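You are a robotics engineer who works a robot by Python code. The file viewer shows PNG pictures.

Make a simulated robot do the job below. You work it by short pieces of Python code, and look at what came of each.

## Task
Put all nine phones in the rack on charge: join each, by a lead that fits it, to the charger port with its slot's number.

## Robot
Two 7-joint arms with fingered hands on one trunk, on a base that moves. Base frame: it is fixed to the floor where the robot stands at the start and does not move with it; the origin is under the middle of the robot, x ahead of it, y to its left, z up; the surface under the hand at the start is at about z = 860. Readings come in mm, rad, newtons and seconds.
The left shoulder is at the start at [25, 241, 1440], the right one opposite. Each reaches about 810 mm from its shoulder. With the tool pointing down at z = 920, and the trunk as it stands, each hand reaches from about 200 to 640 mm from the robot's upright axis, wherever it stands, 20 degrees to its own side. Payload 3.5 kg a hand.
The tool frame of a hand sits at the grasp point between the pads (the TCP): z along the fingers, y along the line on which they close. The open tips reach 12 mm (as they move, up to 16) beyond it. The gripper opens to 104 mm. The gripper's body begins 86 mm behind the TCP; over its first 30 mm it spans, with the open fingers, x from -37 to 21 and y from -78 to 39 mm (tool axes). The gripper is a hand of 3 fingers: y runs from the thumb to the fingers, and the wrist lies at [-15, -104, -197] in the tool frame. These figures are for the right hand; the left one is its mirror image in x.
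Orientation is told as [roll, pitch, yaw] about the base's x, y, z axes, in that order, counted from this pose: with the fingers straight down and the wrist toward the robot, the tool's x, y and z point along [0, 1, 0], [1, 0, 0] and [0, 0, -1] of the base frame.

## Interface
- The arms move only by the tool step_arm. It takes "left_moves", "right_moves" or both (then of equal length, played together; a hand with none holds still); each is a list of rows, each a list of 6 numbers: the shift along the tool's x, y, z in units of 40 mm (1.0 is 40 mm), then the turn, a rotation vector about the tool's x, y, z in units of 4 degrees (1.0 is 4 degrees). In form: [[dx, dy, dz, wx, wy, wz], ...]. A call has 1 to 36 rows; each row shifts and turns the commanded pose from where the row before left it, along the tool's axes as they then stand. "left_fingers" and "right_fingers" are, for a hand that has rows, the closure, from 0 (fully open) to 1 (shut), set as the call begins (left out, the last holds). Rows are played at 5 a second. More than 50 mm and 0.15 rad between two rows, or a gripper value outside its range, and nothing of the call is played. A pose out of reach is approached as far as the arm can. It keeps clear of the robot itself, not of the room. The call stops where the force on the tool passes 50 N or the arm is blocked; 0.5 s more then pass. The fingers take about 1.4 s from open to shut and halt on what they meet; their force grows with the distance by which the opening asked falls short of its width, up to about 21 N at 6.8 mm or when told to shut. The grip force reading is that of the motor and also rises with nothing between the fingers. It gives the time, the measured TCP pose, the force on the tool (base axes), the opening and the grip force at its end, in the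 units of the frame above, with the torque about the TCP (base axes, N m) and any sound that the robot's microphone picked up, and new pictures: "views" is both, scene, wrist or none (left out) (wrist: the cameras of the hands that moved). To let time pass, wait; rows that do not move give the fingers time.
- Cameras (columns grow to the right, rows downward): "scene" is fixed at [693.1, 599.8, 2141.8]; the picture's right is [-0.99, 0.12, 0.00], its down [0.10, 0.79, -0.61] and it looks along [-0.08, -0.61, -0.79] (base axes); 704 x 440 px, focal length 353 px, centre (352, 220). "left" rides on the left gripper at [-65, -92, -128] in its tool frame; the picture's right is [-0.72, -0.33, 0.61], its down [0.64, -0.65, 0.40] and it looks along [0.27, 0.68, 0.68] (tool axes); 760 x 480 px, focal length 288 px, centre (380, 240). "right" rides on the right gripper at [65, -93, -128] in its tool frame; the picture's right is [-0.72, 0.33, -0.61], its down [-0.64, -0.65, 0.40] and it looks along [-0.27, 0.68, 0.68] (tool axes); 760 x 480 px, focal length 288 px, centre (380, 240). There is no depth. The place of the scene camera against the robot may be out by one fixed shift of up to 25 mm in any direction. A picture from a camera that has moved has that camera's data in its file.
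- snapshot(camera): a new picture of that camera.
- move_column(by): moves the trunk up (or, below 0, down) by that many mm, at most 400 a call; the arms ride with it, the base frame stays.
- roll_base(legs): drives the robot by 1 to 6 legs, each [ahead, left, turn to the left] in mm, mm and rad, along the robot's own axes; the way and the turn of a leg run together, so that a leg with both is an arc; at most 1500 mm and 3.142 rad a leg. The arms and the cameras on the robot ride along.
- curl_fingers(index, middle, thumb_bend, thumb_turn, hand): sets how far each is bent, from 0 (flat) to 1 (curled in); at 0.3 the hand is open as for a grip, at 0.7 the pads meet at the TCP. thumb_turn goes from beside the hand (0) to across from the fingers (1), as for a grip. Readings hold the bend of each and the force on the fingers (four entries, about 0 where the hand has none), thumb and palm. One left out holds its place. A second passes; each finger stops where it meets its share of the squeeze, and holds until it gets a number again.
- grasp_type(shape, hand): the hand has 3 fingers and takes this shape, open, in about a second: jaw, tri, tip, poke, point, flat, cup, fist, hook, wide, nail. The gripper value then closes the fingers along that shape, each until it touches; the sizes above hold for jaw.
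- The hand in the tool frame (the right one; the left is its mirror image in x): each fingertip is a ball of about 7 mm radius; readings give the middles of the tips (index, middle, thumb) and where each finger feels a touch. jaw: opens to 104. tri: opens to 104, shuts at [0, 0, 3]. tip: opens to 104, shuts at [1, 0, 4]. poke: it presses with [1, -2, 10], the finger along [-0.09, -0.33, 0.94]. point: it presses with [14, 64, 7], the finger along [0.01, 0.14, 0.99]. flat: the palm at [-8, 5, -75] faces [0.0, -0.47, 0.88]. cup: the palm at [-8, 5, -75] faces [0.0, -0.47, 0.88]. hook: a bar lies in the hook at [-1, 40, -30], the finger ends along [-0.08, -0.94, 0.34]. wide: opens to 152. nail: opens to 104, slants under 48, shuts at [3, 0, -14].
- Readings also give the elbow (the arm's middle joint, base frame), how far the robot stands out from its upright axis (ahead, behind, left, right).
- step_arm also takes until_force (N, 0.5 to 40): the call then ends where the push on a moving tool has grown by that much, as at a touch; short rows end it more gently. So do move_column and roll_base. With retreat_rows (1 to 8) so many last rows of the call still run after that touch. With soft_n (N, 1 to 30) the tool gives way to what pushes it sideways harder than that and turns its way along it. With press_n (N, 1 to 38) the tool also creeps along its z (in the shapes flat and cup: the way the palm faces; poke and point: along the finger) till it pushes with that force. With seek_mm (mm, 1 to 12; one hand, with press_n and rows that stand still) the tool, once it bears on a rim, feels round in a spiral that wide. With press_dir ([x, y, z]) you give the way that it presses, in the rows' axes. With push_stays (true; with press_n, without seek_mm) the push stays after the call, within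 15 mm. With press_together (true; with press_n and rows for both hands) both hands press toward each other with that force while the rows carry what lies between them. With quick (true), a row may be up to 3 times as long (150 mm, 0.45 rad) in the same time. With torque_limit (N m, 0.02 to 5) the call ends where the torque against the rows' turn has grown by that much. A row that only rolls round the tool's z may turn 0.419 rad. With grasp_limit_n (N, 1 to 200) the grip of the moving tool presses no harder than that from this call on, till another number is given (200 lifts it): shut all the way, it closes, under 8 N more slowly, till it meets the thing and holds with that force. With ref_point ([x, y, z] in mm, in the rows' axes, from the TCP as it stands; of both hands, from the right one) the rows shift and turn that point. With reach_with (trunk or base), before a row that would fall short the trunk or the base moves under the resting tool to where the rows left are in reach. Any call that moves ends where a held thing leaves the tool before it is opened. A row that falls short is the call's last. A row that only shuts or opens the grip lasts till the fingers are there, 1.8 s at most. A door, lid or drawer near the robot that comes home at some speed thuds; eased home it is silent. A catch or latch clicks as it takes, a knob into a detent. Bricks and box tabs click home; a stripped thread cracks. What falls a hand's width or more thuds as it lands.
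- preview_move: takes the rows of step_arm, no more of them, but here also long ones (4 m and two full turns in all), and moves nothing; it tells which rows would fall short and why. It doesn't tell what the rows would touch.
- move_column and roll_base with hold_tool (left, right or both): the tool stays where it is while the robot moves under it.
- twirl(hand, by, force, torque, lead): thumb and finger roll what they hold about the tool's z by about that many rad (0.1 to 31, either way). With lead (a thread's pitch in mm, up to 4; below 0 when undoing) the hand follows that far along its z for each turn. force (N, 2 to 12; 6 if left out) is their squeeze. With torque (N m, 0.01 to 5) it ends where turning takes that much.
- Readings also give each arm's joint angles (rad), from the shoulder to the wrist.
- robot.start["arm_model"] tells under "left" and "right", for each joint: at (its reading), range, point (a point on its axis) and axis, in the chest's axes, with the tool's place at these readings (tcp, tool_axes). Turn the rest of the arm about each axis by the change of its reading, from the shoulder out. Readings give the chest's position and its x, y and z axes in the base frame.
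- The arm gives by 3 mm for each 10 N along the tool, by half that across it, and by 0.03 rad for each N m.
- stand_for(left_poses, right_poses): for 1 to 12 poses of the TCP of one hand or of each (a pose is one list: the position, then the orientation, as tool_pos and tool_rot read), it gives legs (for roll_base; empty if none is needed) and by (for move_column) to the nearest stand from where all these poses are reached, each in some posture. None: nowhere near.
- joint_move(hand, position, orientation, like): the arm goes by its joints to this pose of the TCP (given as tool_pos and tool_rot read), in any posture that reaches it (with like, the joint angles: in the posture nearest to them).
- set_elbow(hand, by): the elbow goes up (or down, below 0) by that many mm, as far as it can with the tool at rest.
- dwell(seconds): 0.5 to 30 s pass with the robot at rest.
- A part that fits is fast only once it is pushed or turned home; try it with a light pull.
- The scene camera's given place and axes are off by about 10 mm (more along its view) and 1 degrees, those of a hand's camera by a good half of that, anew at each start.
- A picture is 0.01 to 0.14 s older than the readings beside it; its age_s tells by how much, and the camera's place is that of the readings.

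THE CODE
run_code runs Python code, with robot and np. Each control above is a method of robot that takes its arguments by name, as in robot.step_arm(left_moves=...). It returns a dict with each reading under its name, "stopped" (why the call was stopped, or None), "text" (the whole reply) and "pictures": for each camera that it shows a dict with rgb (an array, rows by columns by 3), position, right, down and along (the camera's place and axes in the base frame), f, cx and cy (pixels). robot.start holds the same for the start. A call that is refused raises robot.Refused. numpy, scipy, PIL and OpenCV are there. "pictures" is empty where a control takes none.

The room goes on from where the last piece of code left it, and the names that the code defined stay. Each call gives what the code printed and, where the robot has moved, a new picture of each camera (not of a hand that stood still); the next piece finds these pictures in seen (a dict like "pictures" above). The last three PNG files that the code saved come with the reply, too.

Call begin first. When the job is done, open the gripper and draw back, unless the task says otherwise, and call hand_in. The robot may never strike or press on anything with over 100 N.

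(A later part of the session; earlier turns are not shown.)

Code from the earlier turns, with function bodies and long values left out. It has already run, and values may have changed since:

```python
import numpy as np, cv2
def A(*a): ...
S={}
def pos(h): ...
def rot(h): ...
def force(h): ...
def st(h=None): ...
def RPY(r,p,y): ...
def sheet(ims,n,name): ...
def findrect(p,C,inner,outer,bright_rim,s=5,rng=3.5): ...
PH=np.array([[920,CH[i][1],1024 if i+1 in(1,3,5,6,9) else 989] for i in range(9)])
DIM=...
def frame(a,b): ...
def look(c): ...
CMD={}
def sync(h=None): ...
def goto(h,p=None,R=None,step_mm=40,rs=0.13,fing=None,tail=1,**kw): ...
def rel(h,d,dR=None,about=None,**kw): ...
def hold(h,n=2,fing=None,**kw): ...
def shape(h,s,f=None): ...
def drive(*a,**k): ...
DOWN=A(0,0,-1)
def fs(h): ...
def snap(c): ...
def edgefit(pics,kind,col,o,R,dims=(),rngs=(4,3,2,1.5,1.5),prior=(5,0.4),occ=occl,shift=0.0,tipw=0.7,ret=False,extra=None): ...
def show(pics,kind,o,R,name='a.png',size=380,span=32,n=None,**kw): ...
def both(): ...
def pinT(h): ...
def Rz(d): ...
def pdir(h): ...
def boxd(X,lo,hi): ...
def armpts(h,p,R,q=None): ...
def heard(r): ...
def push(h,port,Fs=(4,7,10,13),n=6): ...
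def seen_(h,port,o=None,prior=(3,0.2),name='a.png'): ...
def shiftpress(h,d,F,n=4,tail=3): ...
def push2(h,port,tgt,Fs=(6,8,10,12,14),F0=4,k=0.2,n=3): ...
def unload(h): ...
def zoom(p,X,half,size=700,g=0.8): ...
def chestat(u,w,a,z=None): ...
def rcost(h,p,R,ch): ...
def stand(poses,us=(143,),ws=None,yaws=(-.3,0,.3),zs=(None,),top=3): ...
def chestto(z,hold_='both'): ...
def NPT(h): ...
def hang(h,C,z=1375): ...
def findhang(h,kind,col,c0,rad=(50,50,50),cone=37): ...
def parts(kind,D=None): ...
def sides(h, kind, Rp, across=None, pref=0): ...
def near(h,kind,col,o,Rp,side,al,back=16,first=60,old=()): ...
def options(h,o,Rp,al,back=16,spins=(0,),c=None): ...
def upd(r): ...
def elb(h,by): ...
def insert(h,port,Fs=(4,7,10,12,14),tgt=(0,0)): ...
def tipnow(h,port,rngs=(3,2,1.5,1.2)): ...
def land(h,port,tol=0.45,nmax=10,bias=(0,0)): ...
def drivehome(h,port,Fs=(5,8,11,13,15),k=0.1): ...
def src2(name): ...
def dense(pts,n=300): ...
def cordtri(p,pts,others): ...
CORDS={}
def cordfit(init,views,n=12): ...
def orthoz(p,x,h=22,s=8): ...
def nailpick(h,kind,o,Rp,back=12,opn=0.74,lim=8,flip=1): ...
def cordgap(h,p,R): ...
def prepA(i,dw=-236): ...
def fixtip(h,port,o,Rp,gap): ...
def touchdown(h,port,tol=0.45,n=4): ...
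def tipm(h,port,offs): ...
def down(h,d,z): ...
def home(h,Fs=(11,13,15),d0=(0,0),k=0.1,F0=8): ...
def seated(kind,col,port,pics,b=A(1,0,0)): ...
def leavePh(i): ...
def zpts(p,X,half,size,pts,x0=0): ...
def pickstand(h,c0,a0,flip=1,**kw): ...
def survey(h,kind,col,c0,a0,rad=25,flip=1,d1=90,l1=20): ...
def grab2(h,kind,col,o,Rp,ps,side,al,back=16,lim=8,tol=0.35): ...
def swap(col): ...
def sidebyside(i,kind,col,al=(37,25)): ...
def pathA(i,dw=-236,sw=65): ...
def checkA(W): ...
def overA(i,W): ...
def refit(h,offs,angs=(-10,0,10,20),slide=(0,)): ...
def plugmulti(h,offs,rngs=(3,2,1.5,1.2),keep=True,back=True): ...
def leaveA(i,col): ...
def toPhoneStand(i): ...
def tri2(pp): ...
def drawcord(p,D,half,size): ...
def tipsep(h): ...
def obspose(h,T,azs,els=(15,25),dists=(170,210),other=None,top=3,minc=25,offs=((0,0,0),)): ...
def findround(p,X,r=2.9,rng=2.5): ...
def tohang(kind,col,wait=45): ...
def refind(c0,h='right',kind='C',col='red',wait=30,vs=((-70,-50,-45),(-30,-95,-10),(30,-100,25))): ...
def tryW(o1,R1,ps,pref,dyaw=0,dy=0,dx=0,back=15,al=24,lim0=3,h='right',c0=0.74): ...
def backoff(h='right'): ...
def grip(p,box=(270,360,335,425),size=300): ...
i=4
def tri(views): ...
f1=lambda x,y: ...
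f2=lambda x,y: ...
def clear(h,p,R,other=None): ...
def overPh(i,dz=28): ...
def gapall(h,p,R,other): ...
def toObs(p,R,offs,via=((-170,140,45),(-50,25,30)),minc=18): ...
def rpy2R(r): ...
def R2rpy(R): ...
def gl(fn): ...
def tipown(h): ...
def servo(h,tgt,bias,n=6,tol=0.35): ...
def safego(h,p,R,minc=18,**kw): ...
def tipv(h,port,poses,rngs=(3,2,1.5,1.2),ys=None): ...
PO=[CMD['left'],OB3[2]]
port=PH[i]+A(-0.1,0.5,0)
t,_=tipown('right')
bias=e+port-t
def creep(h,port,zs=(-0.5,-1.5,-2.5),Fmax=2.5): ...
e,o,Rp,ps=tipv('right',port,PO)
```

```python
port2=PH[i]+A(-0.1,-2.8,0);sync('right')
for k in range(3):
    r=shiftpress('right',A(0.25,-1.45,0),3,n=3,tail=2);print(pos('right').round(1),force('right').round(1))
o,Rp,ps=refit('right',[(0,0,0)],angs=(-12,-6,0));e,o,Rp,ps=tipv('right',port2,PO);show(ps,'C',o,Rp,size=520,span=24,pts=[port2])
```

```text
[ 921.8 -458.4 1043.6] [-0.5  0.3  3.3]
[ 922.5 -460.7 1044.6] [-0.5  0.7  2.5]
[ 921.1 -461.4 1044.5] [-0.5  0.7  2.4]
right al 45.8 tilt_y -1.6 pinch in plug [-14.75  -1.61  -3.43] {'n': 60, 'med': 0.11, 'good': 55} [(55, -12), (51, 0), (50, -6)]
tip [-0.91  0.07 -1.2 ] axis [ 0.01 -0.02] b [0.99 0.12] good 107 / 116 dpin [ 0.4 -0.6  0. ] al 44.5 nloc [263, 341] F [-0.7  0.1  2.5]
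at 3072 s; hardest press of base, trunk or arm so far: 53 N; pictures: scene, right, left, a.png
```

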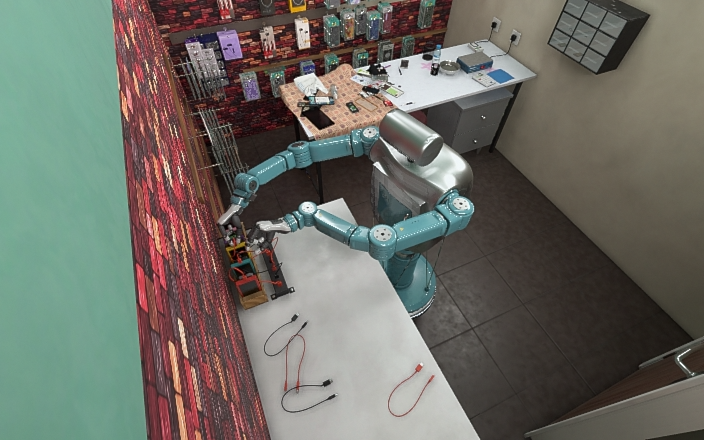

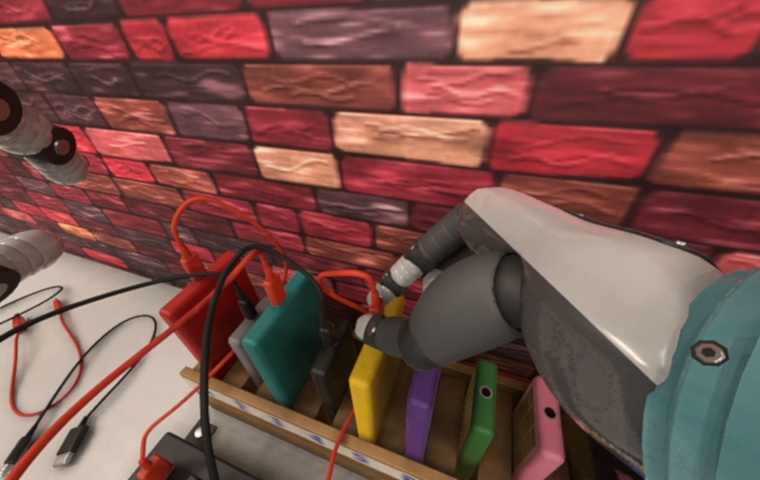

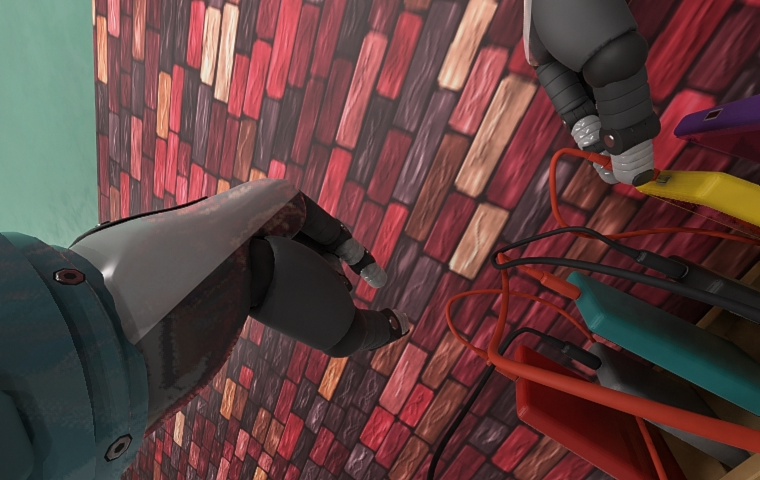

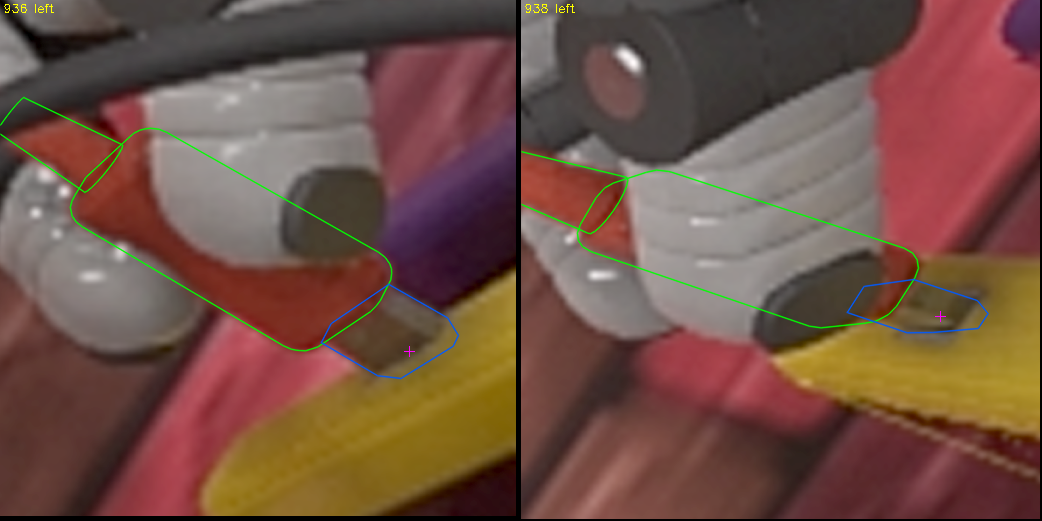

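```python
sync('right');fz=force('right')[2]
rel('right',(0,-0.4,-0.7),Rz(np.radians(-3)) if abs(Rz(90)[0,0])>0.3 else Rz(-3),about=o,step_mm=1,rs=0.02,tail=2);print(force('right').round(1),np.degrees(R2rpy(rot('right'))).round(1),Rz(90).round(2).tolist())
ok=home('right',Fs=(4,6),F0=3);fs('right')
e,o,Rp,ps=tipv('right',port2,PO);show(ps,'C',o,Rp,size=520,span=24,pts=[port2])
```

```text
[0.1 0.4 2.6] [43.6 -4.3 -2.2] [[0.0, -1.0, 0.0], [1.0, 0.0, 0.0], [0.0, 0.0, 1.0]]
push 4 F [-0.9  1.   4.7] pos [ 921.6 -461.3 1044.2] None
push 6 F [0.1 0.3 5.7] pos [ 921.8 -462.1 1042.5] None
right w 5.2 gf 7.5 ff [8.6, 0.0, 0.0, 0.0, 8.2, 0.0] tips [[2.3, 7.9, 4.3], [-8.5, -2.5, -58.8], [1.4, -14.5, 3.6]] touch ['right_touch: [[1.6, 3.3, 4.0], -, [1.6, -8.4, 3.4]]'] F [0.1 0.3 5.7]
tip [-0.99  0.06 -1.73] axis [ 0.07 -0.04] b [ 1.   -0.05] good 84 / 104 dpin [ 0.8 -1.4 -0.2] al 45.8 nloc [339, 254] F [-0.4  0.5  6.1]
at 3079 s; hardest press of base, trunk or arm so far: 53 N; pictures: scene, right, left, a.png
```

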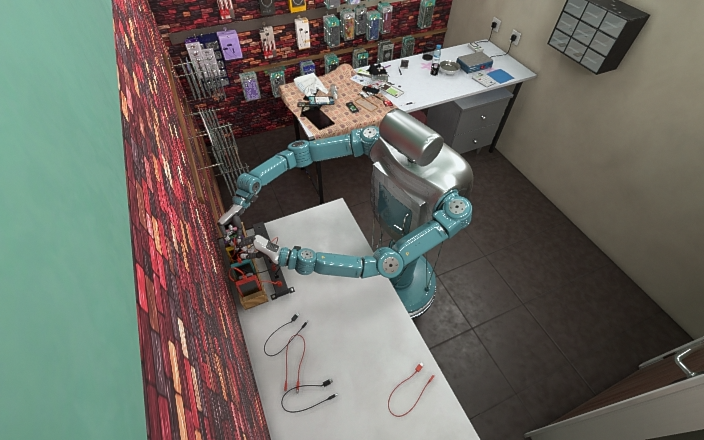

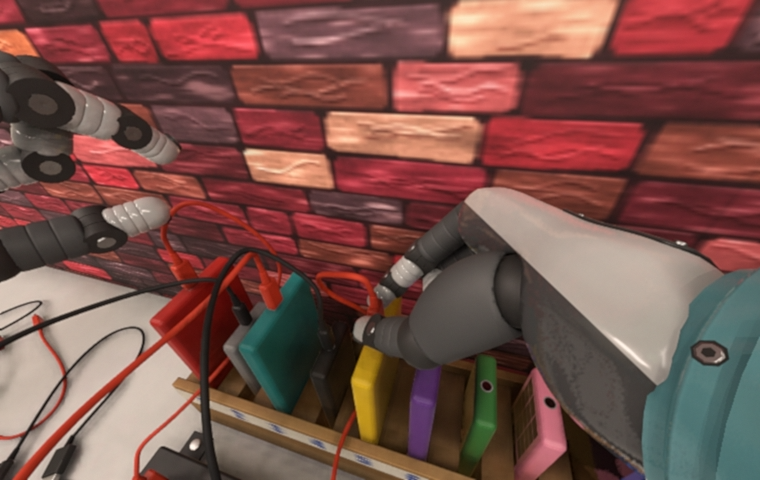

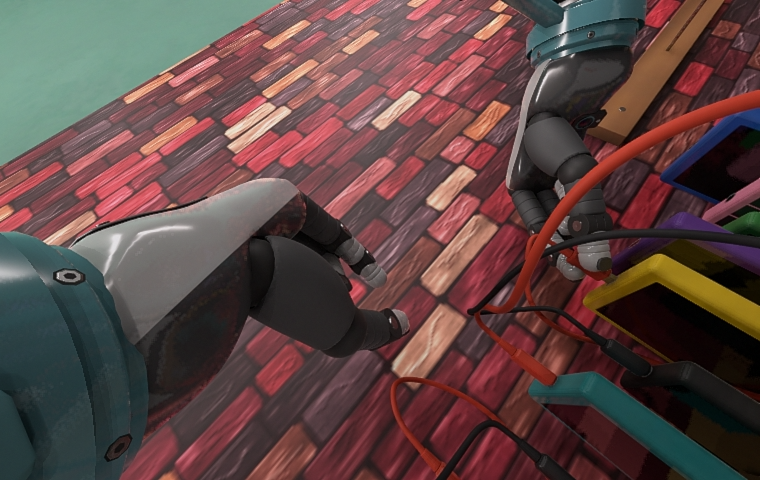

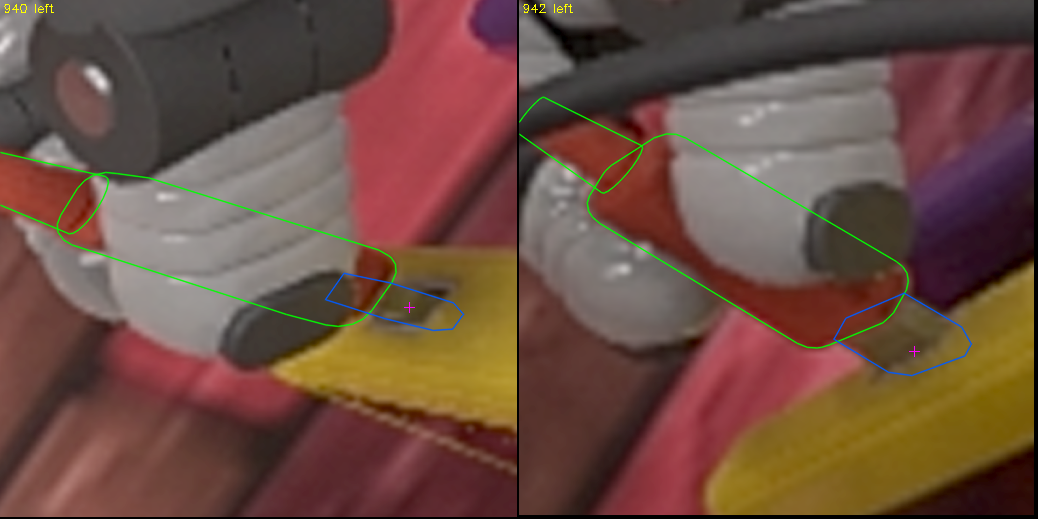

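```python
ok=home('right',Fs=(6,8,10),F0=6,d0=(1.3,-1.1));fs('right');print(ok)
e,o,Rp,ps=tipv('right',port2,PO);show(ps,'C',o,Rp,size=520,span=24,pts=[port2])
```

```text
push 6 F [-0.5  0.3  6. ] pos [ 922.2 -462.5 1042.4] None
push 8 F [0.3 0.5 6.8] pos [ 921.3 -462.8 1041.6] None
push 10 F [-0.5  0.6  9.9] pos [ 922.9 -462.6 1040.1] None
right w 5.2 gf 7.2 ff [8.6, 0.0, 0.0, 0.0, 9.7, 0.0] tips [[0.7, 8.8, 3.2], [-8.5, -2.5, -58.8], [0.7, -12.6, 3.1]] touch ['right_touch: [[0.9, 4.1, 4.7], -, [1.3, -8.4, 2.1]]'] F [-0.5  0.6  9.9]
False
tip [-0.29 -0.28 -3.24] axis [-0.03  0.02] b [ 1.   -0.02] good 65 / 83 dpin [ 0.3  2.  -1.3] al 42.7 nloc [269, 328] F [-1.4  0.6  8. ]
at 3087 s; hardest press of base, trunk or arm so far: 53 N; pictures: scene, right, left, a.png
```

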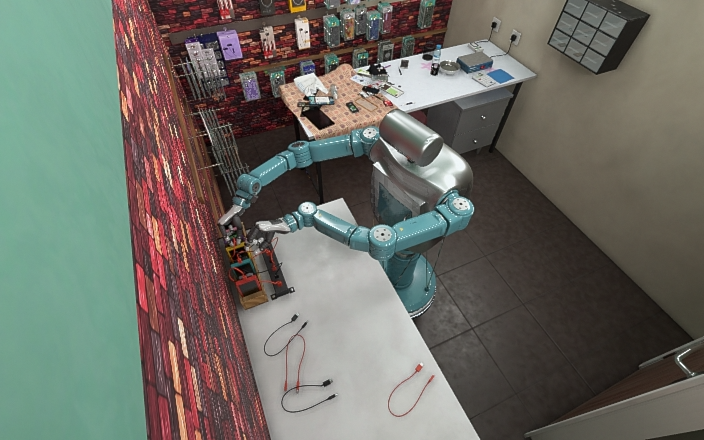

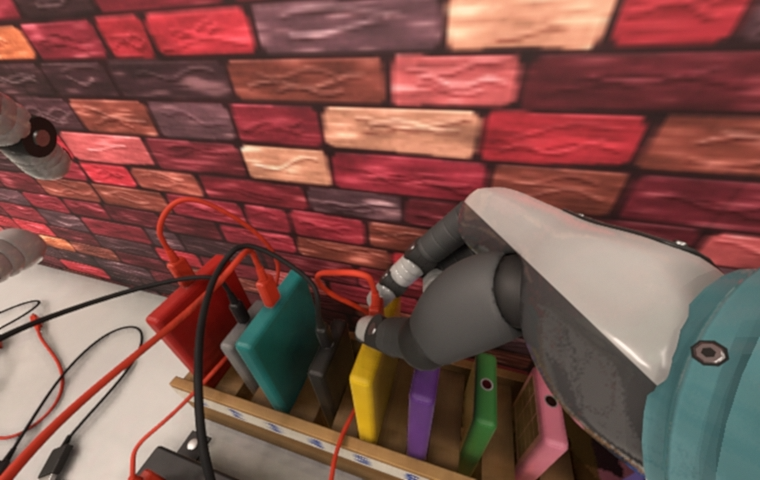

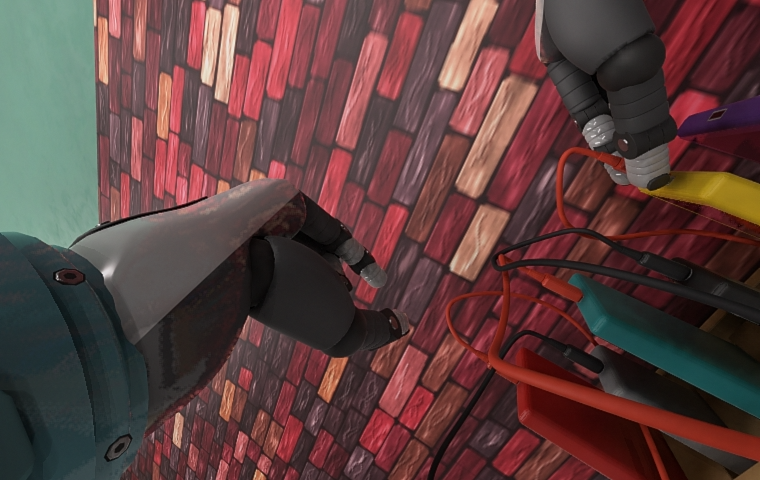

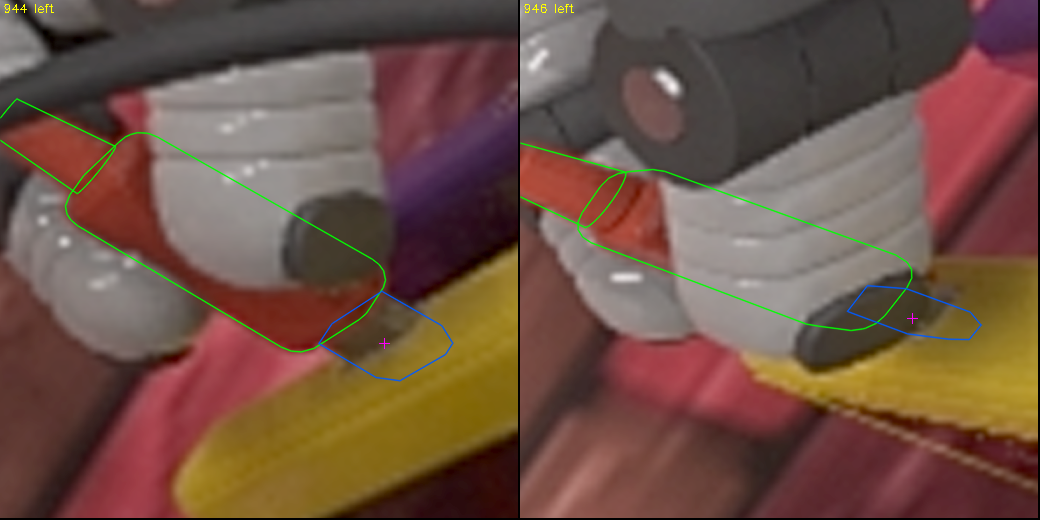

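```python
def bootpush(kind,col,port,depth,poses,roll=30,b=A(1,0,0),Fs=(6,9,12,14,17),go=True):
    h='right';D=DIM[kind];unload(h);hold(h,3,0.78);sync(h)
    G=port+A(0,0,D['l']-depth+D['L']+6);R=RPY(roll,0,0)
    r=goto(h,G-R@pinT(h),R,step_mm=3,rs=0.04,tail=3,until_force=2)
    V=[]
    if np.linalg.norm(CMD['left'][0]-poses[-1][0])<np.linalg.norm(CMD['left'][0]-poses[0][0]):poses=poses[::-1]
    for p_,R_ in poses:
        if np.linalg.norm(CMD['left'][0]-p_)>3:safego('left',p_,R_)
        V.append(look('left'))
    me=look(h);V.append(me)
    o2,R2,i2=edgefit(V,kind,col,port+A(0,0,D['l']-depth),frame(DOWN,b),prior=(2.5,0.08),rngs=(6,4,3,2,1.5,1.2),tipw=0);print('plug',o2-port,R2[:,0],i2)
    G=o2-R2[:,0]*(D['L']+5.5);d=G-(me['vt'][0]+me['vt'][1]@(pinT(h)+A(0,0.5,0)));print('corr',d)
    show(V,kind,o2,R2,size=380,span=34,pts=[G]);return d,o2,R2
d,o2,R2=bootpush('C','red',PH[i]+A(0,-1,0),3.2,PO)
```

```text
plug [0.27 1.33 1.99] [ 0.   -0.01 -1.  ] {'n': 91, 'med': 0.14, 'good': 84}
corr [ 0.23  1.03 -2.36]
at 3098 s; hardest press of base, trunk or arm so far: 53 N; pictures: scene, right, left, a.png
```

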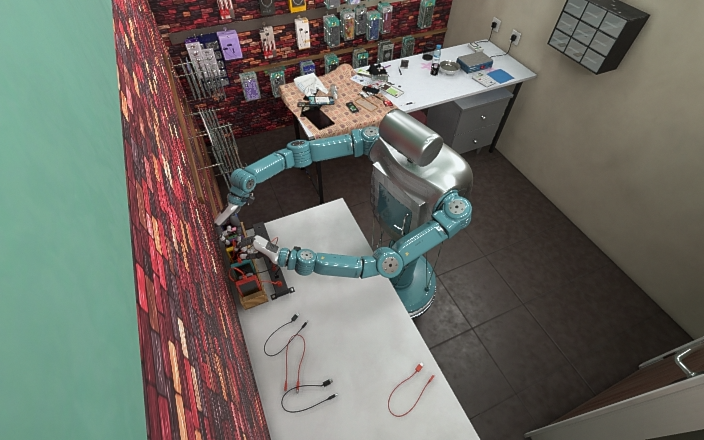

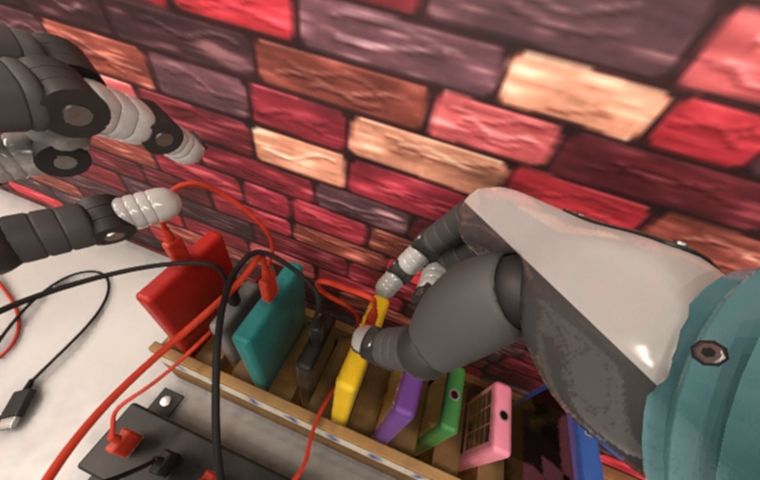

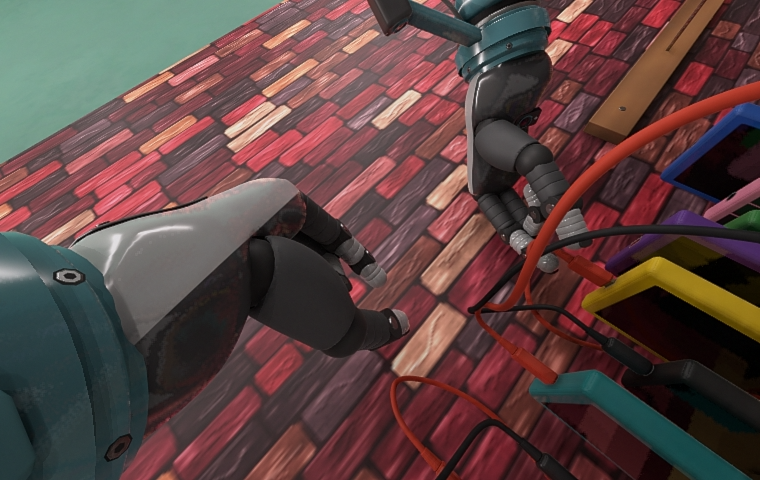

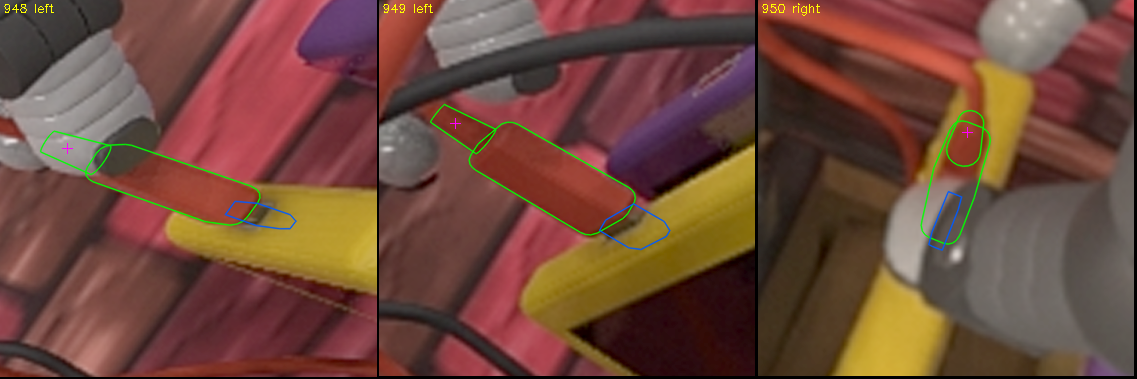

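```python
def bootgo(d,Fs=(6,9,12,14,17)):
    h='right';rel(h,d,step_mm=2,tail=3)
    hold(h,5,1.0,grasp_limit_n=3);hold(h,2,1.0,grasp_limit_n=5.5);hold(h,3,1.0,grasp_limit_n=9);fs(h)
    if S['right_finger forces'][0]<3:print('no grip');return False
    sync(h);hold(h,4,press_n=3,press_dir=pdir(h));return home(h,Fs=Fs,F0=3)
ok=bootgo(d+A(0,0,0.8));print(ok);fs('right')
pics=both();sheet([zoom(q,PH[i]+A(0,0,20),40,420) for q in pics],2,'a.png')
```

```text
right w 0.0 gf 8.6 ff [7.8, 0.1, 0.0, 0.0, 8.3, 0.0] tips [[1.7, 8.3, 4.5], [-8.0, -2.0, -58.8], [-0.1, -7.3, 3.4]] touch ['right_touch: [[0.4, 4.1, 3.6], -, [-1.2, -0.5, 4.6]]'] F [-1.4  0.6 -0.3]
push 6 F [-0.1  0.4  6. ] pos [ 924.5 -459.2 1056.3] None
SOUND ['heard: snap']
push 9 F [-0.2  0.3  7.4] pos [ 922.8 -458.2 1056.2] None
True
right w 0.0 gf 8.8 ff [10.4, 0.1, 0.0, 0.0, 11.7, 0.0] tips [[1.7, 8.3, 4.5], [-8.0, -2.0, -58.8], [-0.3, -6.2, 3.3]] touch ['right_touch: [[0.1, 4.1, 4.1], -, [-0.9, -1.3, 4.8]]'] F [0.4 0.4 7. ]
at 3108 s; hardest press of base, trunk or arm so far: 53 N; pictures: scene, right, a.png
```

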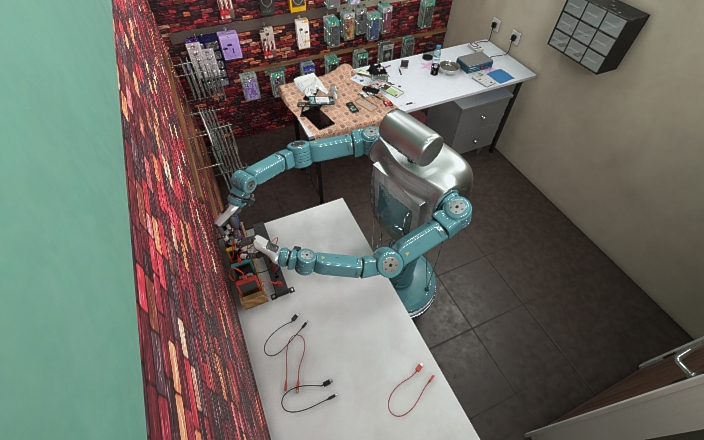

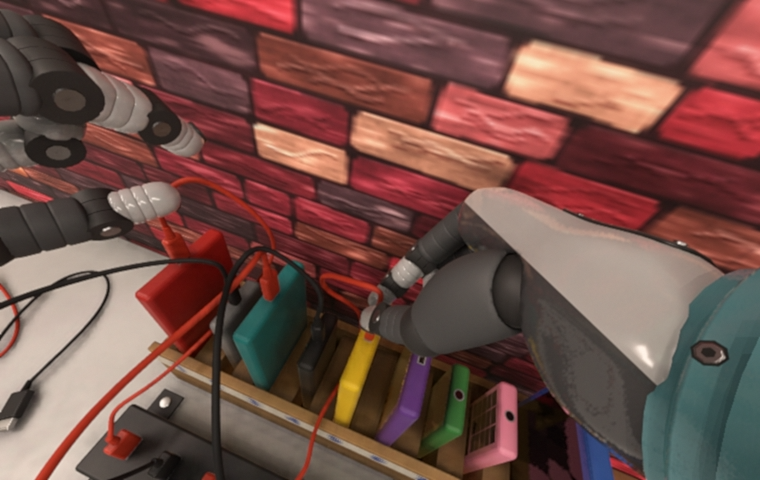

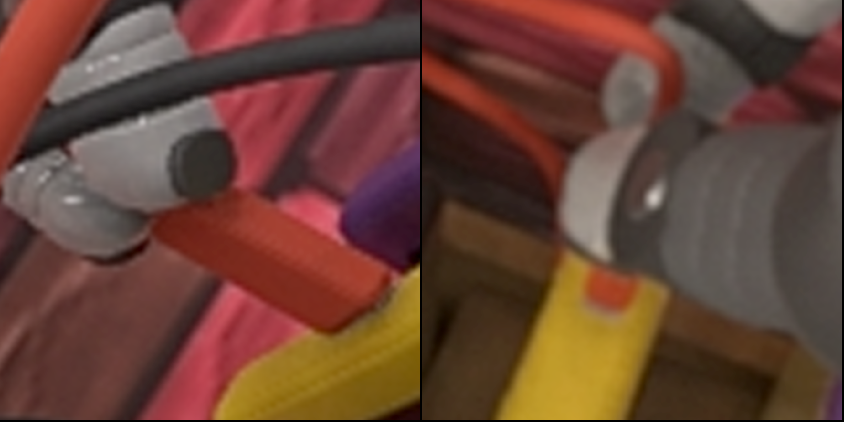

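```python
hold('right',5,press_n=13,press_dir=pdir('right'));print(force('right').round(1),pos('right').round(1))
print(leavePh(i));fs('right')
V=[look('left')];safego('left',*PO[0]);V+=[look('left'),look('right')]
o1=seated('C','red',PH[i],V)
```

```text
[-0.1 -1.  12.6] [ 923.3 -458.2 1053.4]
True
right w 25.4 gf 0.0 ff [0.0, 0.0, 0.1, 0.1, 0.0, 0.0] tips [[0.0, 20.2, 3.6], [-8.5, -2.6, -46.7], [0.2, -21.5, 3.2]] touch [] F [ 0.  -0.2  0.3]
seated [ 0.97 -0.02  0.49] [-0.03 -0.  ] {'n': 171, 'med': 0.22, 'good': 143}
at 3126 s; hardest press of base, trunk or arm so far: 53 N; pictures: scene, right, left, a.png
```

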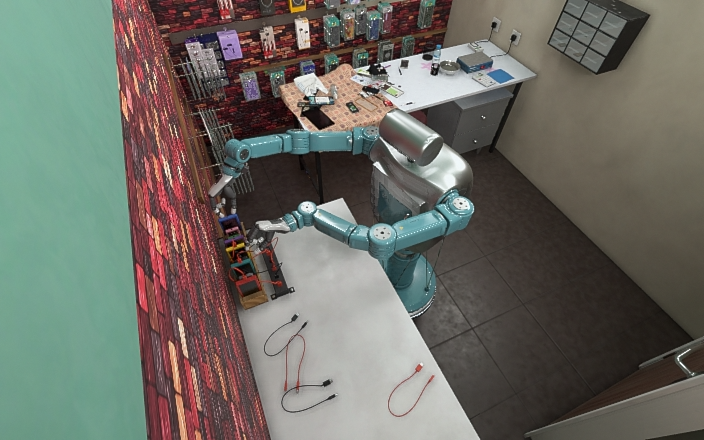

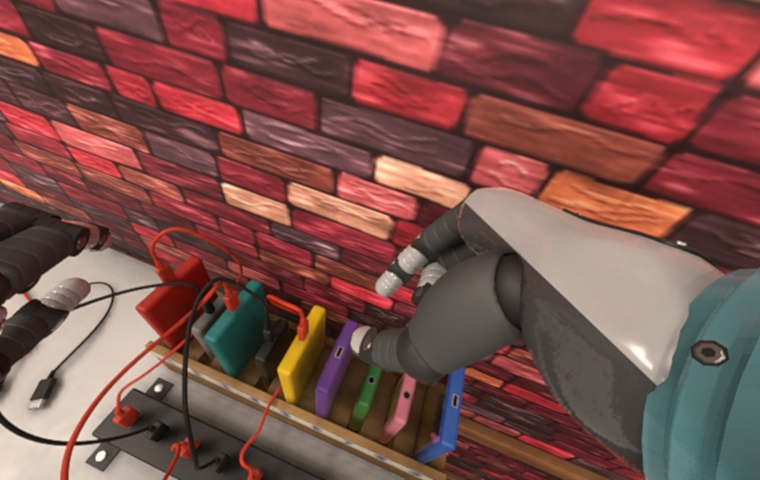

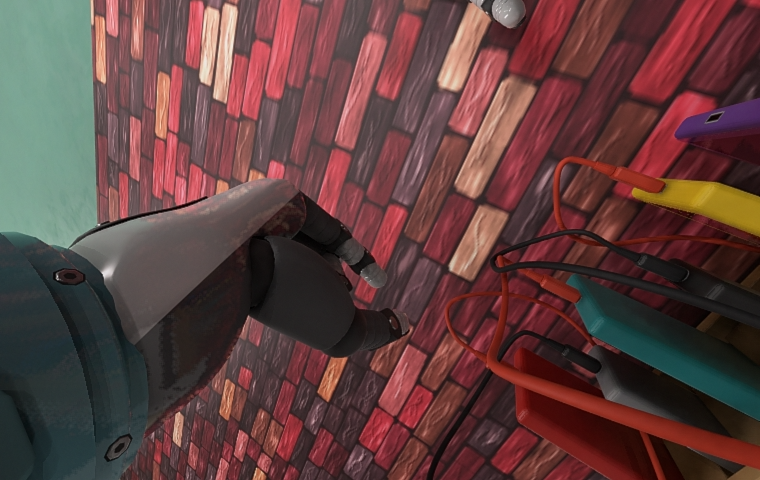

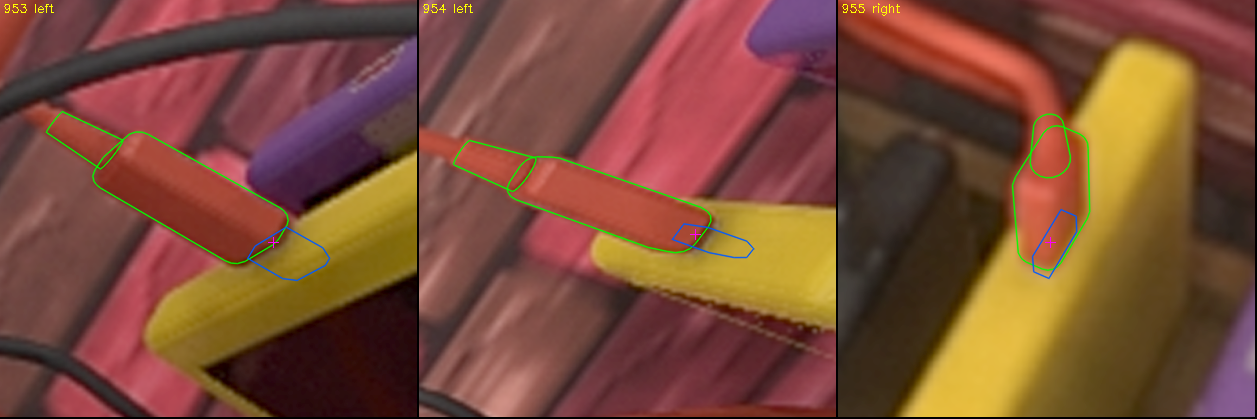

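```python
CORDS[5]=np.array([(817,-458,930),(835,-450,950),(870,-448,955),(910,-447,975),(940,-440,1020),(940,-420,1060),(930,-440,1075),(922,-458,1056)],float)
def retract():
    p,R=CMD['left'];safego('left',p+A(-80,60,35),R,tail=0);safego('left',A(620,CMD['left'][0][1]+60,1120),RPY(-15,-20,10),step_mm=20,tail=0)
    p,R=CMD['right'];safego('right',p+A(-90,-10,20),R,tail=0,minc=12);safego('right',A(620,min(-620,p[1]-60),1130),RPY(25,0,0),step_mm=20,tail=1)
retract();chestto(1330);st()
for fl in (1,-1):print(fl,pickstand('left',(470,170),(-.9,-.4),flip=fl,us=(-60,0,40,90),ws=(-300,-200,-100,0,100,200),yaws=(-.3,0,.3,.6)))
sc=snap('scene');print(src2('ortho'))
```

```text
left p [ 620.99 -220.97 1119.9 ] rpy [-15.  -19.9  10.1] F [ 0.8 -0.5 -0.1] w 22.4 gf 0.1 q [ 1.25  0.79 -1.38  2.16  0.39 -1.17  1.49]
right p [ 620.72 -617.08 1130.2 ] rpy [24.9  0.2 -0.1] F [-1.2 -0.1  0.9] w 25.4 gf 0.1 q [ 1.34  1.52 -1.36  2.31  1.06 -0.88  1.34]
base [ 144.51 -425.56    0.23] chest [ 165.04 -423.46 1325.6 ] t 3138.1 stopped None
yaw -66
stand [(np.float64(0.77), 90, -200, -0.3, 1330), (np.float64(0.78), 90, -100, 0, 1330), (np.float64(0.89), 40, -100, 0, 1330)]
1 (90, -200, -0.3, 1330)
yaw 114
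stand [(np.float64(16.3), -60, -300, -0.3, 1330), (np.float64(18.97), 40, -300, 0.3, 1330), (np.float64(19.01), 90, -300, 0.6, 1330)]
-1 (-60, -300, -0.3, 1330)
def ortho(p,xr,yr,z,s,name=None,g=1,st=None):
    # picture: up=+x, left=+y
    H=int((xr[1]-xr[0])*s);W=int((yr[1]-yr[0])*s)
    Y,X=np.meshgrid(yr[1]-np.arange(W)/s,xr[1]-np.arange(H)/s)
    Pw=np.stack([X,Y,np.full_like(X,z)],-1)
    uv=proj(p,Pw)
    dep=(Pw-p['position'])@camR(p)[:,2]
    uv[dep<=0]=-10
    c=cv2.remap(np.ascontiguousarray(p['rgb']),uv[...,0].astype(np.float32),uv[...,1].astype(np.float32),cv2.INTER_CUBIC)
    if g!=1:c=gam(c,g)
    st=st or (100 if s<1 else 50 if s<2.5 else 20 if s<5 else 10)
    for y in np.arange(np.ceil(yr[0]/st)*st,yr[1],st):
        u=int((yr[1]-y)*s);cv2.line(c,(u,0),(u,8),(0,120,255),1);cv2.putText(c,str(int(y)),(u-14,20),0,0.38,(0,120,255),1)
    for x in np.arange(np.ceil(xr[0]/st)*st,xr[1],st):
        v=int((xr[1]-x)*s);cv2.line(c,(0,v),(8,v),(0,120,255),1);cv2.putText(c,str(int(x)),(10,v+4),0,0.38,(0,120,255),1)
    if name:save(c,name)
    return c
at 3138 s; hardest press of base, trunk or arm so far: 53 N; pictures: scene, right, left
```

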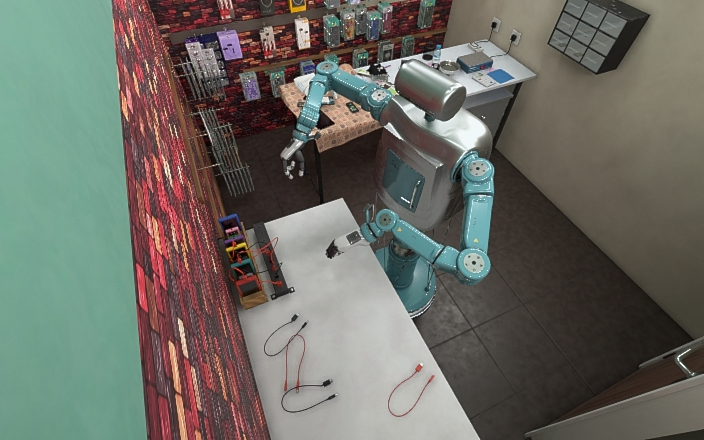

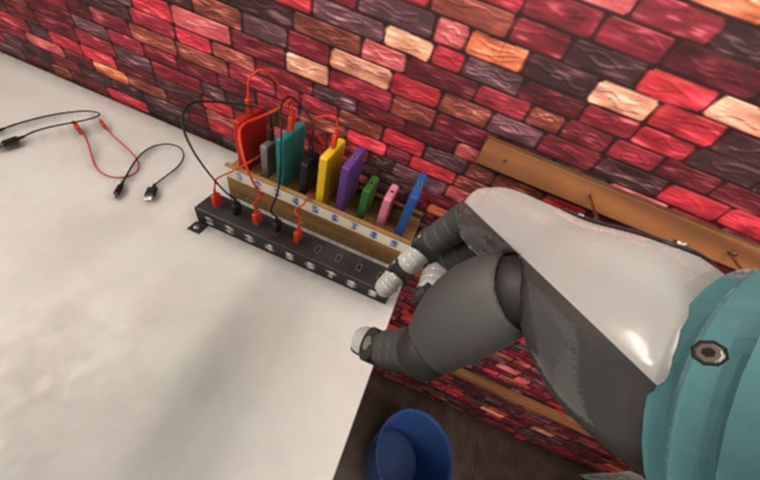

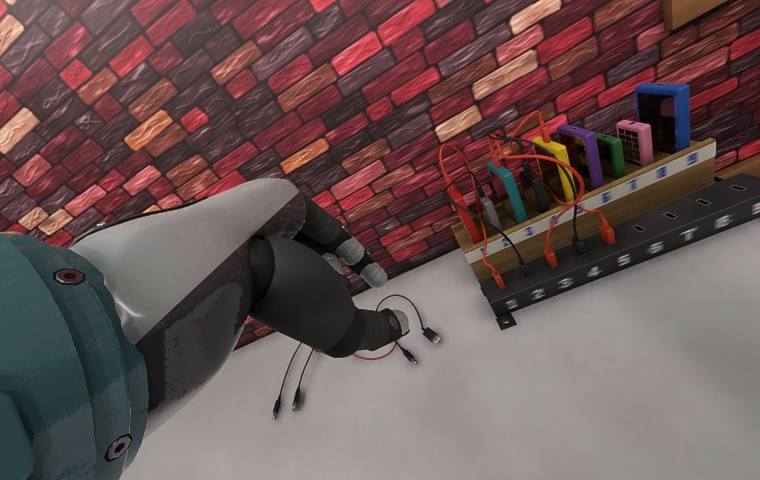

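```python
drive(90,-120,-0.05);st();shape('left','nail',0.74)
goto('left',(560,150,1030),RPY(-10,0,-40),step_mm=25)
o,Rp,ps=survey('left','A','red',(470,170),(-.9,-.4))
show(ps,'A',o,Rp,size=480,span=60)
```

```text
left p [ 604.72  -48.37 1120.9 ] rpy [-15.  -20.   -5.6] F [0.2 1.2 0.5] w 22.4 gf 0.0 q [ 1.25  0.79 -1.38  2.16  0.39 -1.18  1.49]
right p [ 497.43 -431.67 1130.  ] rpy [ 25.    0.3 -15.5] F [-0.2 -0.4  0.7] w 25.4 gf 0.0 q [ 1.34  1.52 -1.36  2.31  1.07 -0.89  1.33]
base [  93.78 -123.47   -0.05] chest [ 110.56 -122.05 1325.6 ] t 3141.3 stopped None
survey [463.03 164.38 863.59] a [-0.92 -0.4  -0.  ] b [ 0.4  -0.92 -0.01] {'n': 237, 'med': 0.18, 'good': 191, 'sh': [[0.5, 0.1], [-0.3, 0.0]], 'alt': [191, 190, 190, 169], 'coarse': 0.99} [136, 221]
at 3150 s; hardest press of base, trunk or arm so far: 53 N; pictures: scene, right, left, a.png
```

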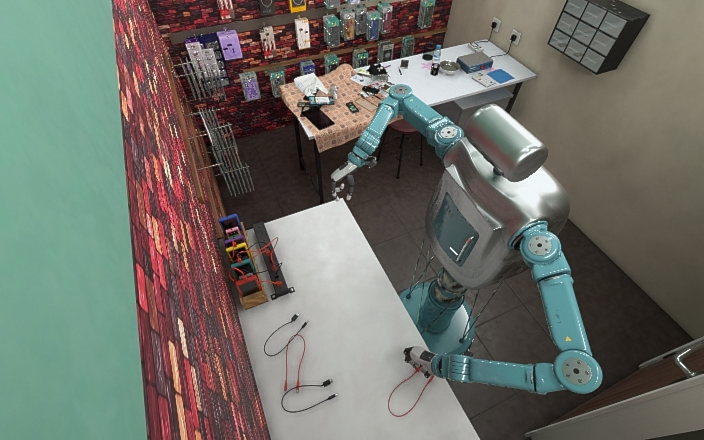

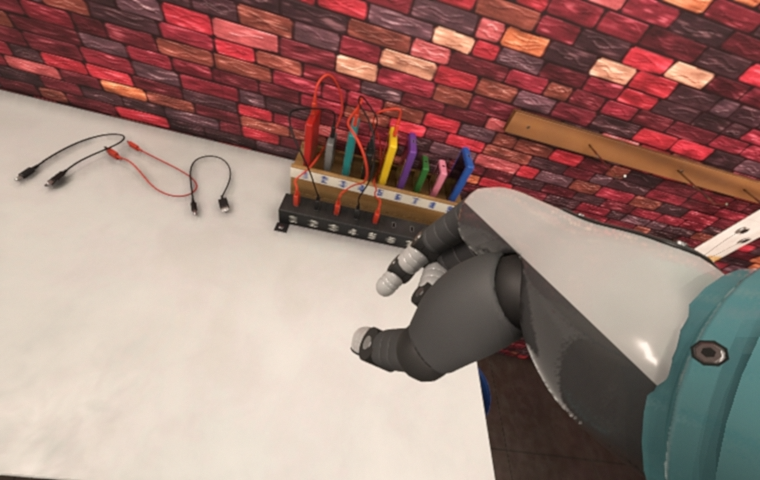

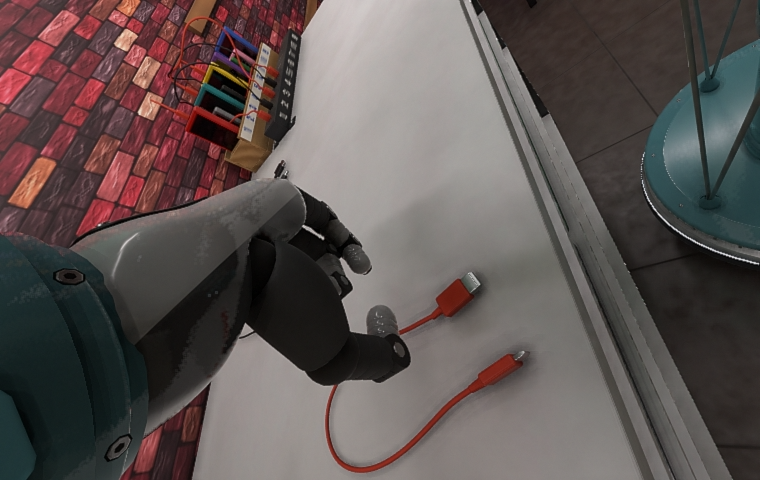

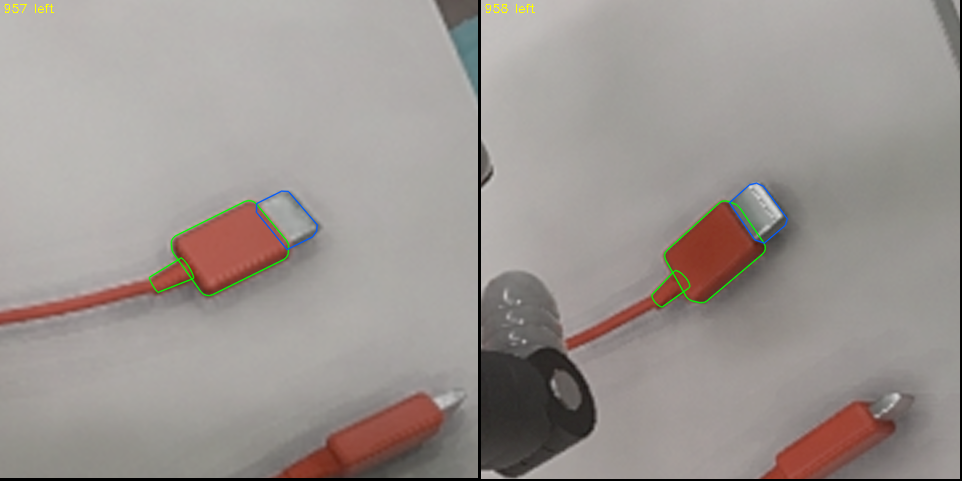

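```python
ok,pp=nailpick('left','A',o,Rp,back=11.5,opn=0.78);print(ok)
if ok:hold('left',2,1.0,grasp_limit_n=10);fs('left')
G=pos('left');sheet([zoom(q,G,50,400) for q in pp],3,'a.png')
```

```text
nail corr [ -1.05   0.04 -22.21]
tips z 868.7
left w 12.4 gf 5.0 ff [7.6, 0.1, 0.0, 0.0, 4.8, 0.0] tips [[-3.1, 13.2, -13.7], [8.4, -2.9, -55.8], [-2.0, -15.4, -15.3]] touch ['left_touch: [[-3.6, 10.9, -10.2], -, [-2.1, -9.0, -14.4]]'] F [ 0.9 -0.4  3.8]
left w 10.8 gf 8.1 ff [7.7, 0.1, 0.0, 0.0, 7.7, 0.0] tips [[-3.4, 11.7, -13.1], [8.9, -2.8, -59.0], [-2.0, -15.4, -15.3]] touch ['left_touch: [[-1.5, 7.1, -11.6], -, [-0.8, -8.8, -12.1]]'] F [ 0.1 -0.1  0.1]
True
left w 10.8 gf 9.3 ff [10.3, 0.0, 0.1, 0.0, 10.4, 0.0] tips [[-3.4, 11.7, -13.1], [9.3, -2.2, -58.4], [-2.0, -15.4, -15.3]] touch ['left_touch: [[0.3, 7.3, -9.7], -, [-0.8, -8.7, -11.0]]'] F [-0.5 -0.1 -0.3]
at 3162 s; hardest press of base, trunk or arm so far: 53 N; pictures: scene, left, a.png
```

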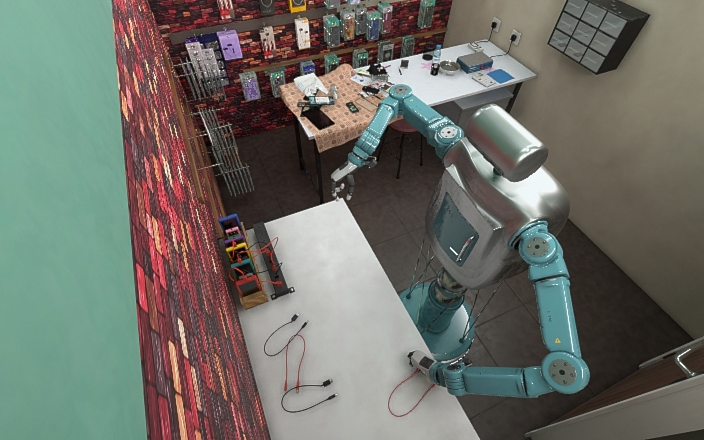

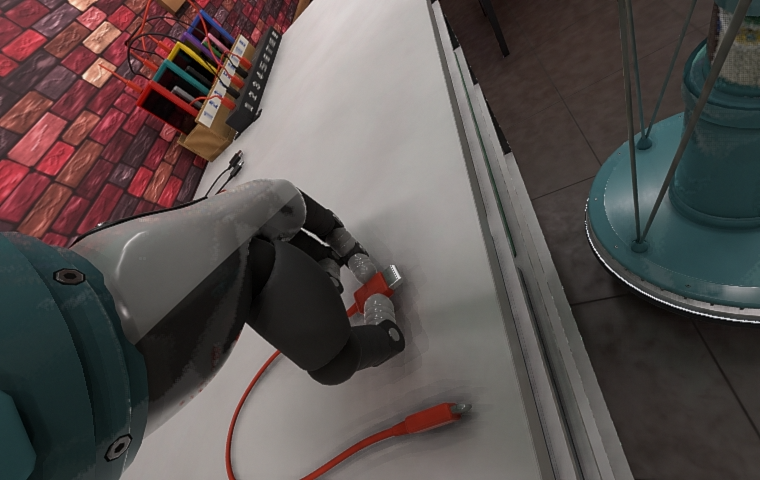

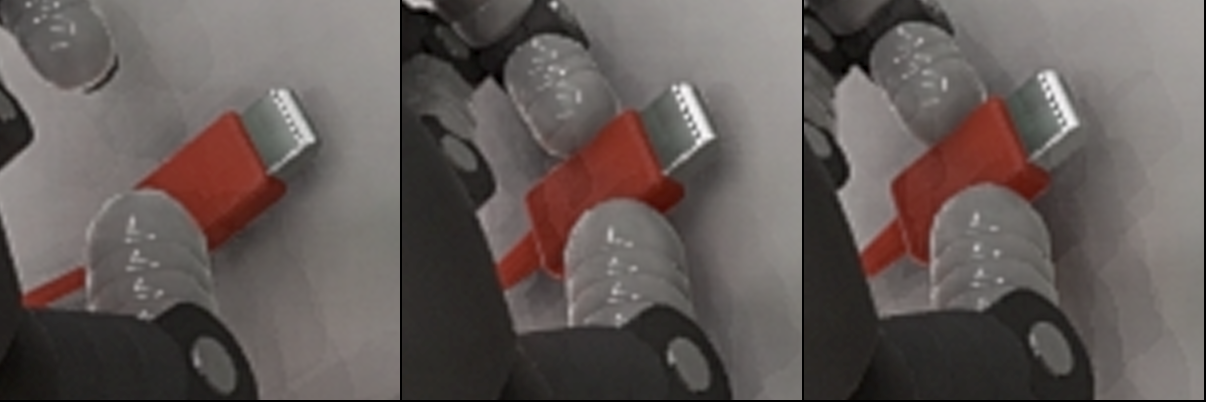

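```python
def tohang(kind,col,wait=45):
    drive(70,-400,0);shape('right','tip',0.72);goto('right',(600,-680,1020),RPY(25,0,0),step_mm=25)
    hang('left',(590,-500),z=1375 if col=='red' else 1355)
    upd(robot.dwell(seconds=30));upd(robot.dwell(seconds=wait-30));fs('left')
    o,Rp,ps=findhang('right',kind,col,(590,-500,1000));return o,Rp,ps
rel('left',(0,0,40),step_mm=8,tail=0);goto('left',(590,90,980),RPY(0,0,-40),step_mm=12,rs=0.06);fs('left')
o,Rp,ps=tohang('C','red')
o,Rp,ps=refind(o,wait=10,vs=((30,-100,25),(-30,-95,-10),(-70,-60,-45)));options('right',o,Rp,25)
```

```text
left w 10.8 gf 9.4 ff [10.5, 0.1, 0.0, 0.0, 10.5, 0.1] tips [[-3.4, 11.7, -13.1], [9.3, -2.2, -58.4], [-2.0, -15.4, -15.3]] touch ['left_touch: [[0.0, 6.2, -9.7], -, [-0.8, -8.9, -10.7]]'] F [-0.8  0.6  0.5]
left w 10.2 gf 9.7 ff [9.5, 0.0, 0.1, 0.0, 9.6, 0.1] tips [[-3.4, 11.1, -13.7], [9.3, -2.2, -58.4], [-2.0, -15.4, -15.3]] touch ['left_touch: [[-1.8, 6.2, -11.3], -, [-2.6, -9.5, -13.8]]'] F [ 0.6 -0.4  0.1]
left w 10.2 gf 9.5 ff [9.6, 0.1, 0.0, 0.1, 10.2, 0.0] tips [[-3.4, 11.1, -13.7], [9.3, -2.2, -58.4], [-3.2, -15.1, -14.9]] touch ['left_touch: [[-1.7, 6.0, -11.7], -, [-3.2, -9.1, -14.2]]'] F [1.1 0.3 0. ]
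goto off right [-1.34  2.32 -3.3 ] [-0.01  0.   -0.  ]
hanging [ 595.07 -487.63  987.38] a [ 0.02  0.02 -1.  ] b [ 0.03 -1.   -0.02] c [-1.   -0.03 -0.02] {'n': 194, 'med': 0.2, 'good': 166, 'sh': [[0.8, 0.0], [-1.6, -0.2]], 'alt': [166, 164, 161, 70], 'coarse': 0.97}
hanging [ 594.26 -488.87  989.03] a [ 0.01 -0.   -1.  ] yaw -80 {'n': 309, 'med': 0.1, 'good': 300, 'sh': [[0.0, 0.1], [-0.2, 0.2], [0.1, -0.2]]}
spin 0 k 2 s 1 across W rpy [ 25.   0. 100.] cord dir [ 0.42 -0.   -0.91] e 25.5 mg 0.16 el [ 400. -606. 1255.] wr [ 671. -580. 1191.]
spin 0 k 2 s -1 across W rpy [ 25.  -0. -80.] cord dir [ 0.43  0.   -0.9 ] e 0.0 mg 0.03 el [ 375. -662. 1187.] wr [ 479. -402. 1177.]
spin 0 k 1 s -1 across T rpy [25. -0. 10.] cord dir [ 0.42  0.01 -0.91] e 0.0 mg 0.82 el [ 332. -814. 1230.] wr [ 507. -602. 1177.]
at 3250 s; hardest press of base, trunk or arm so far: 53 N; pictures: scene, right, left, a.png
```

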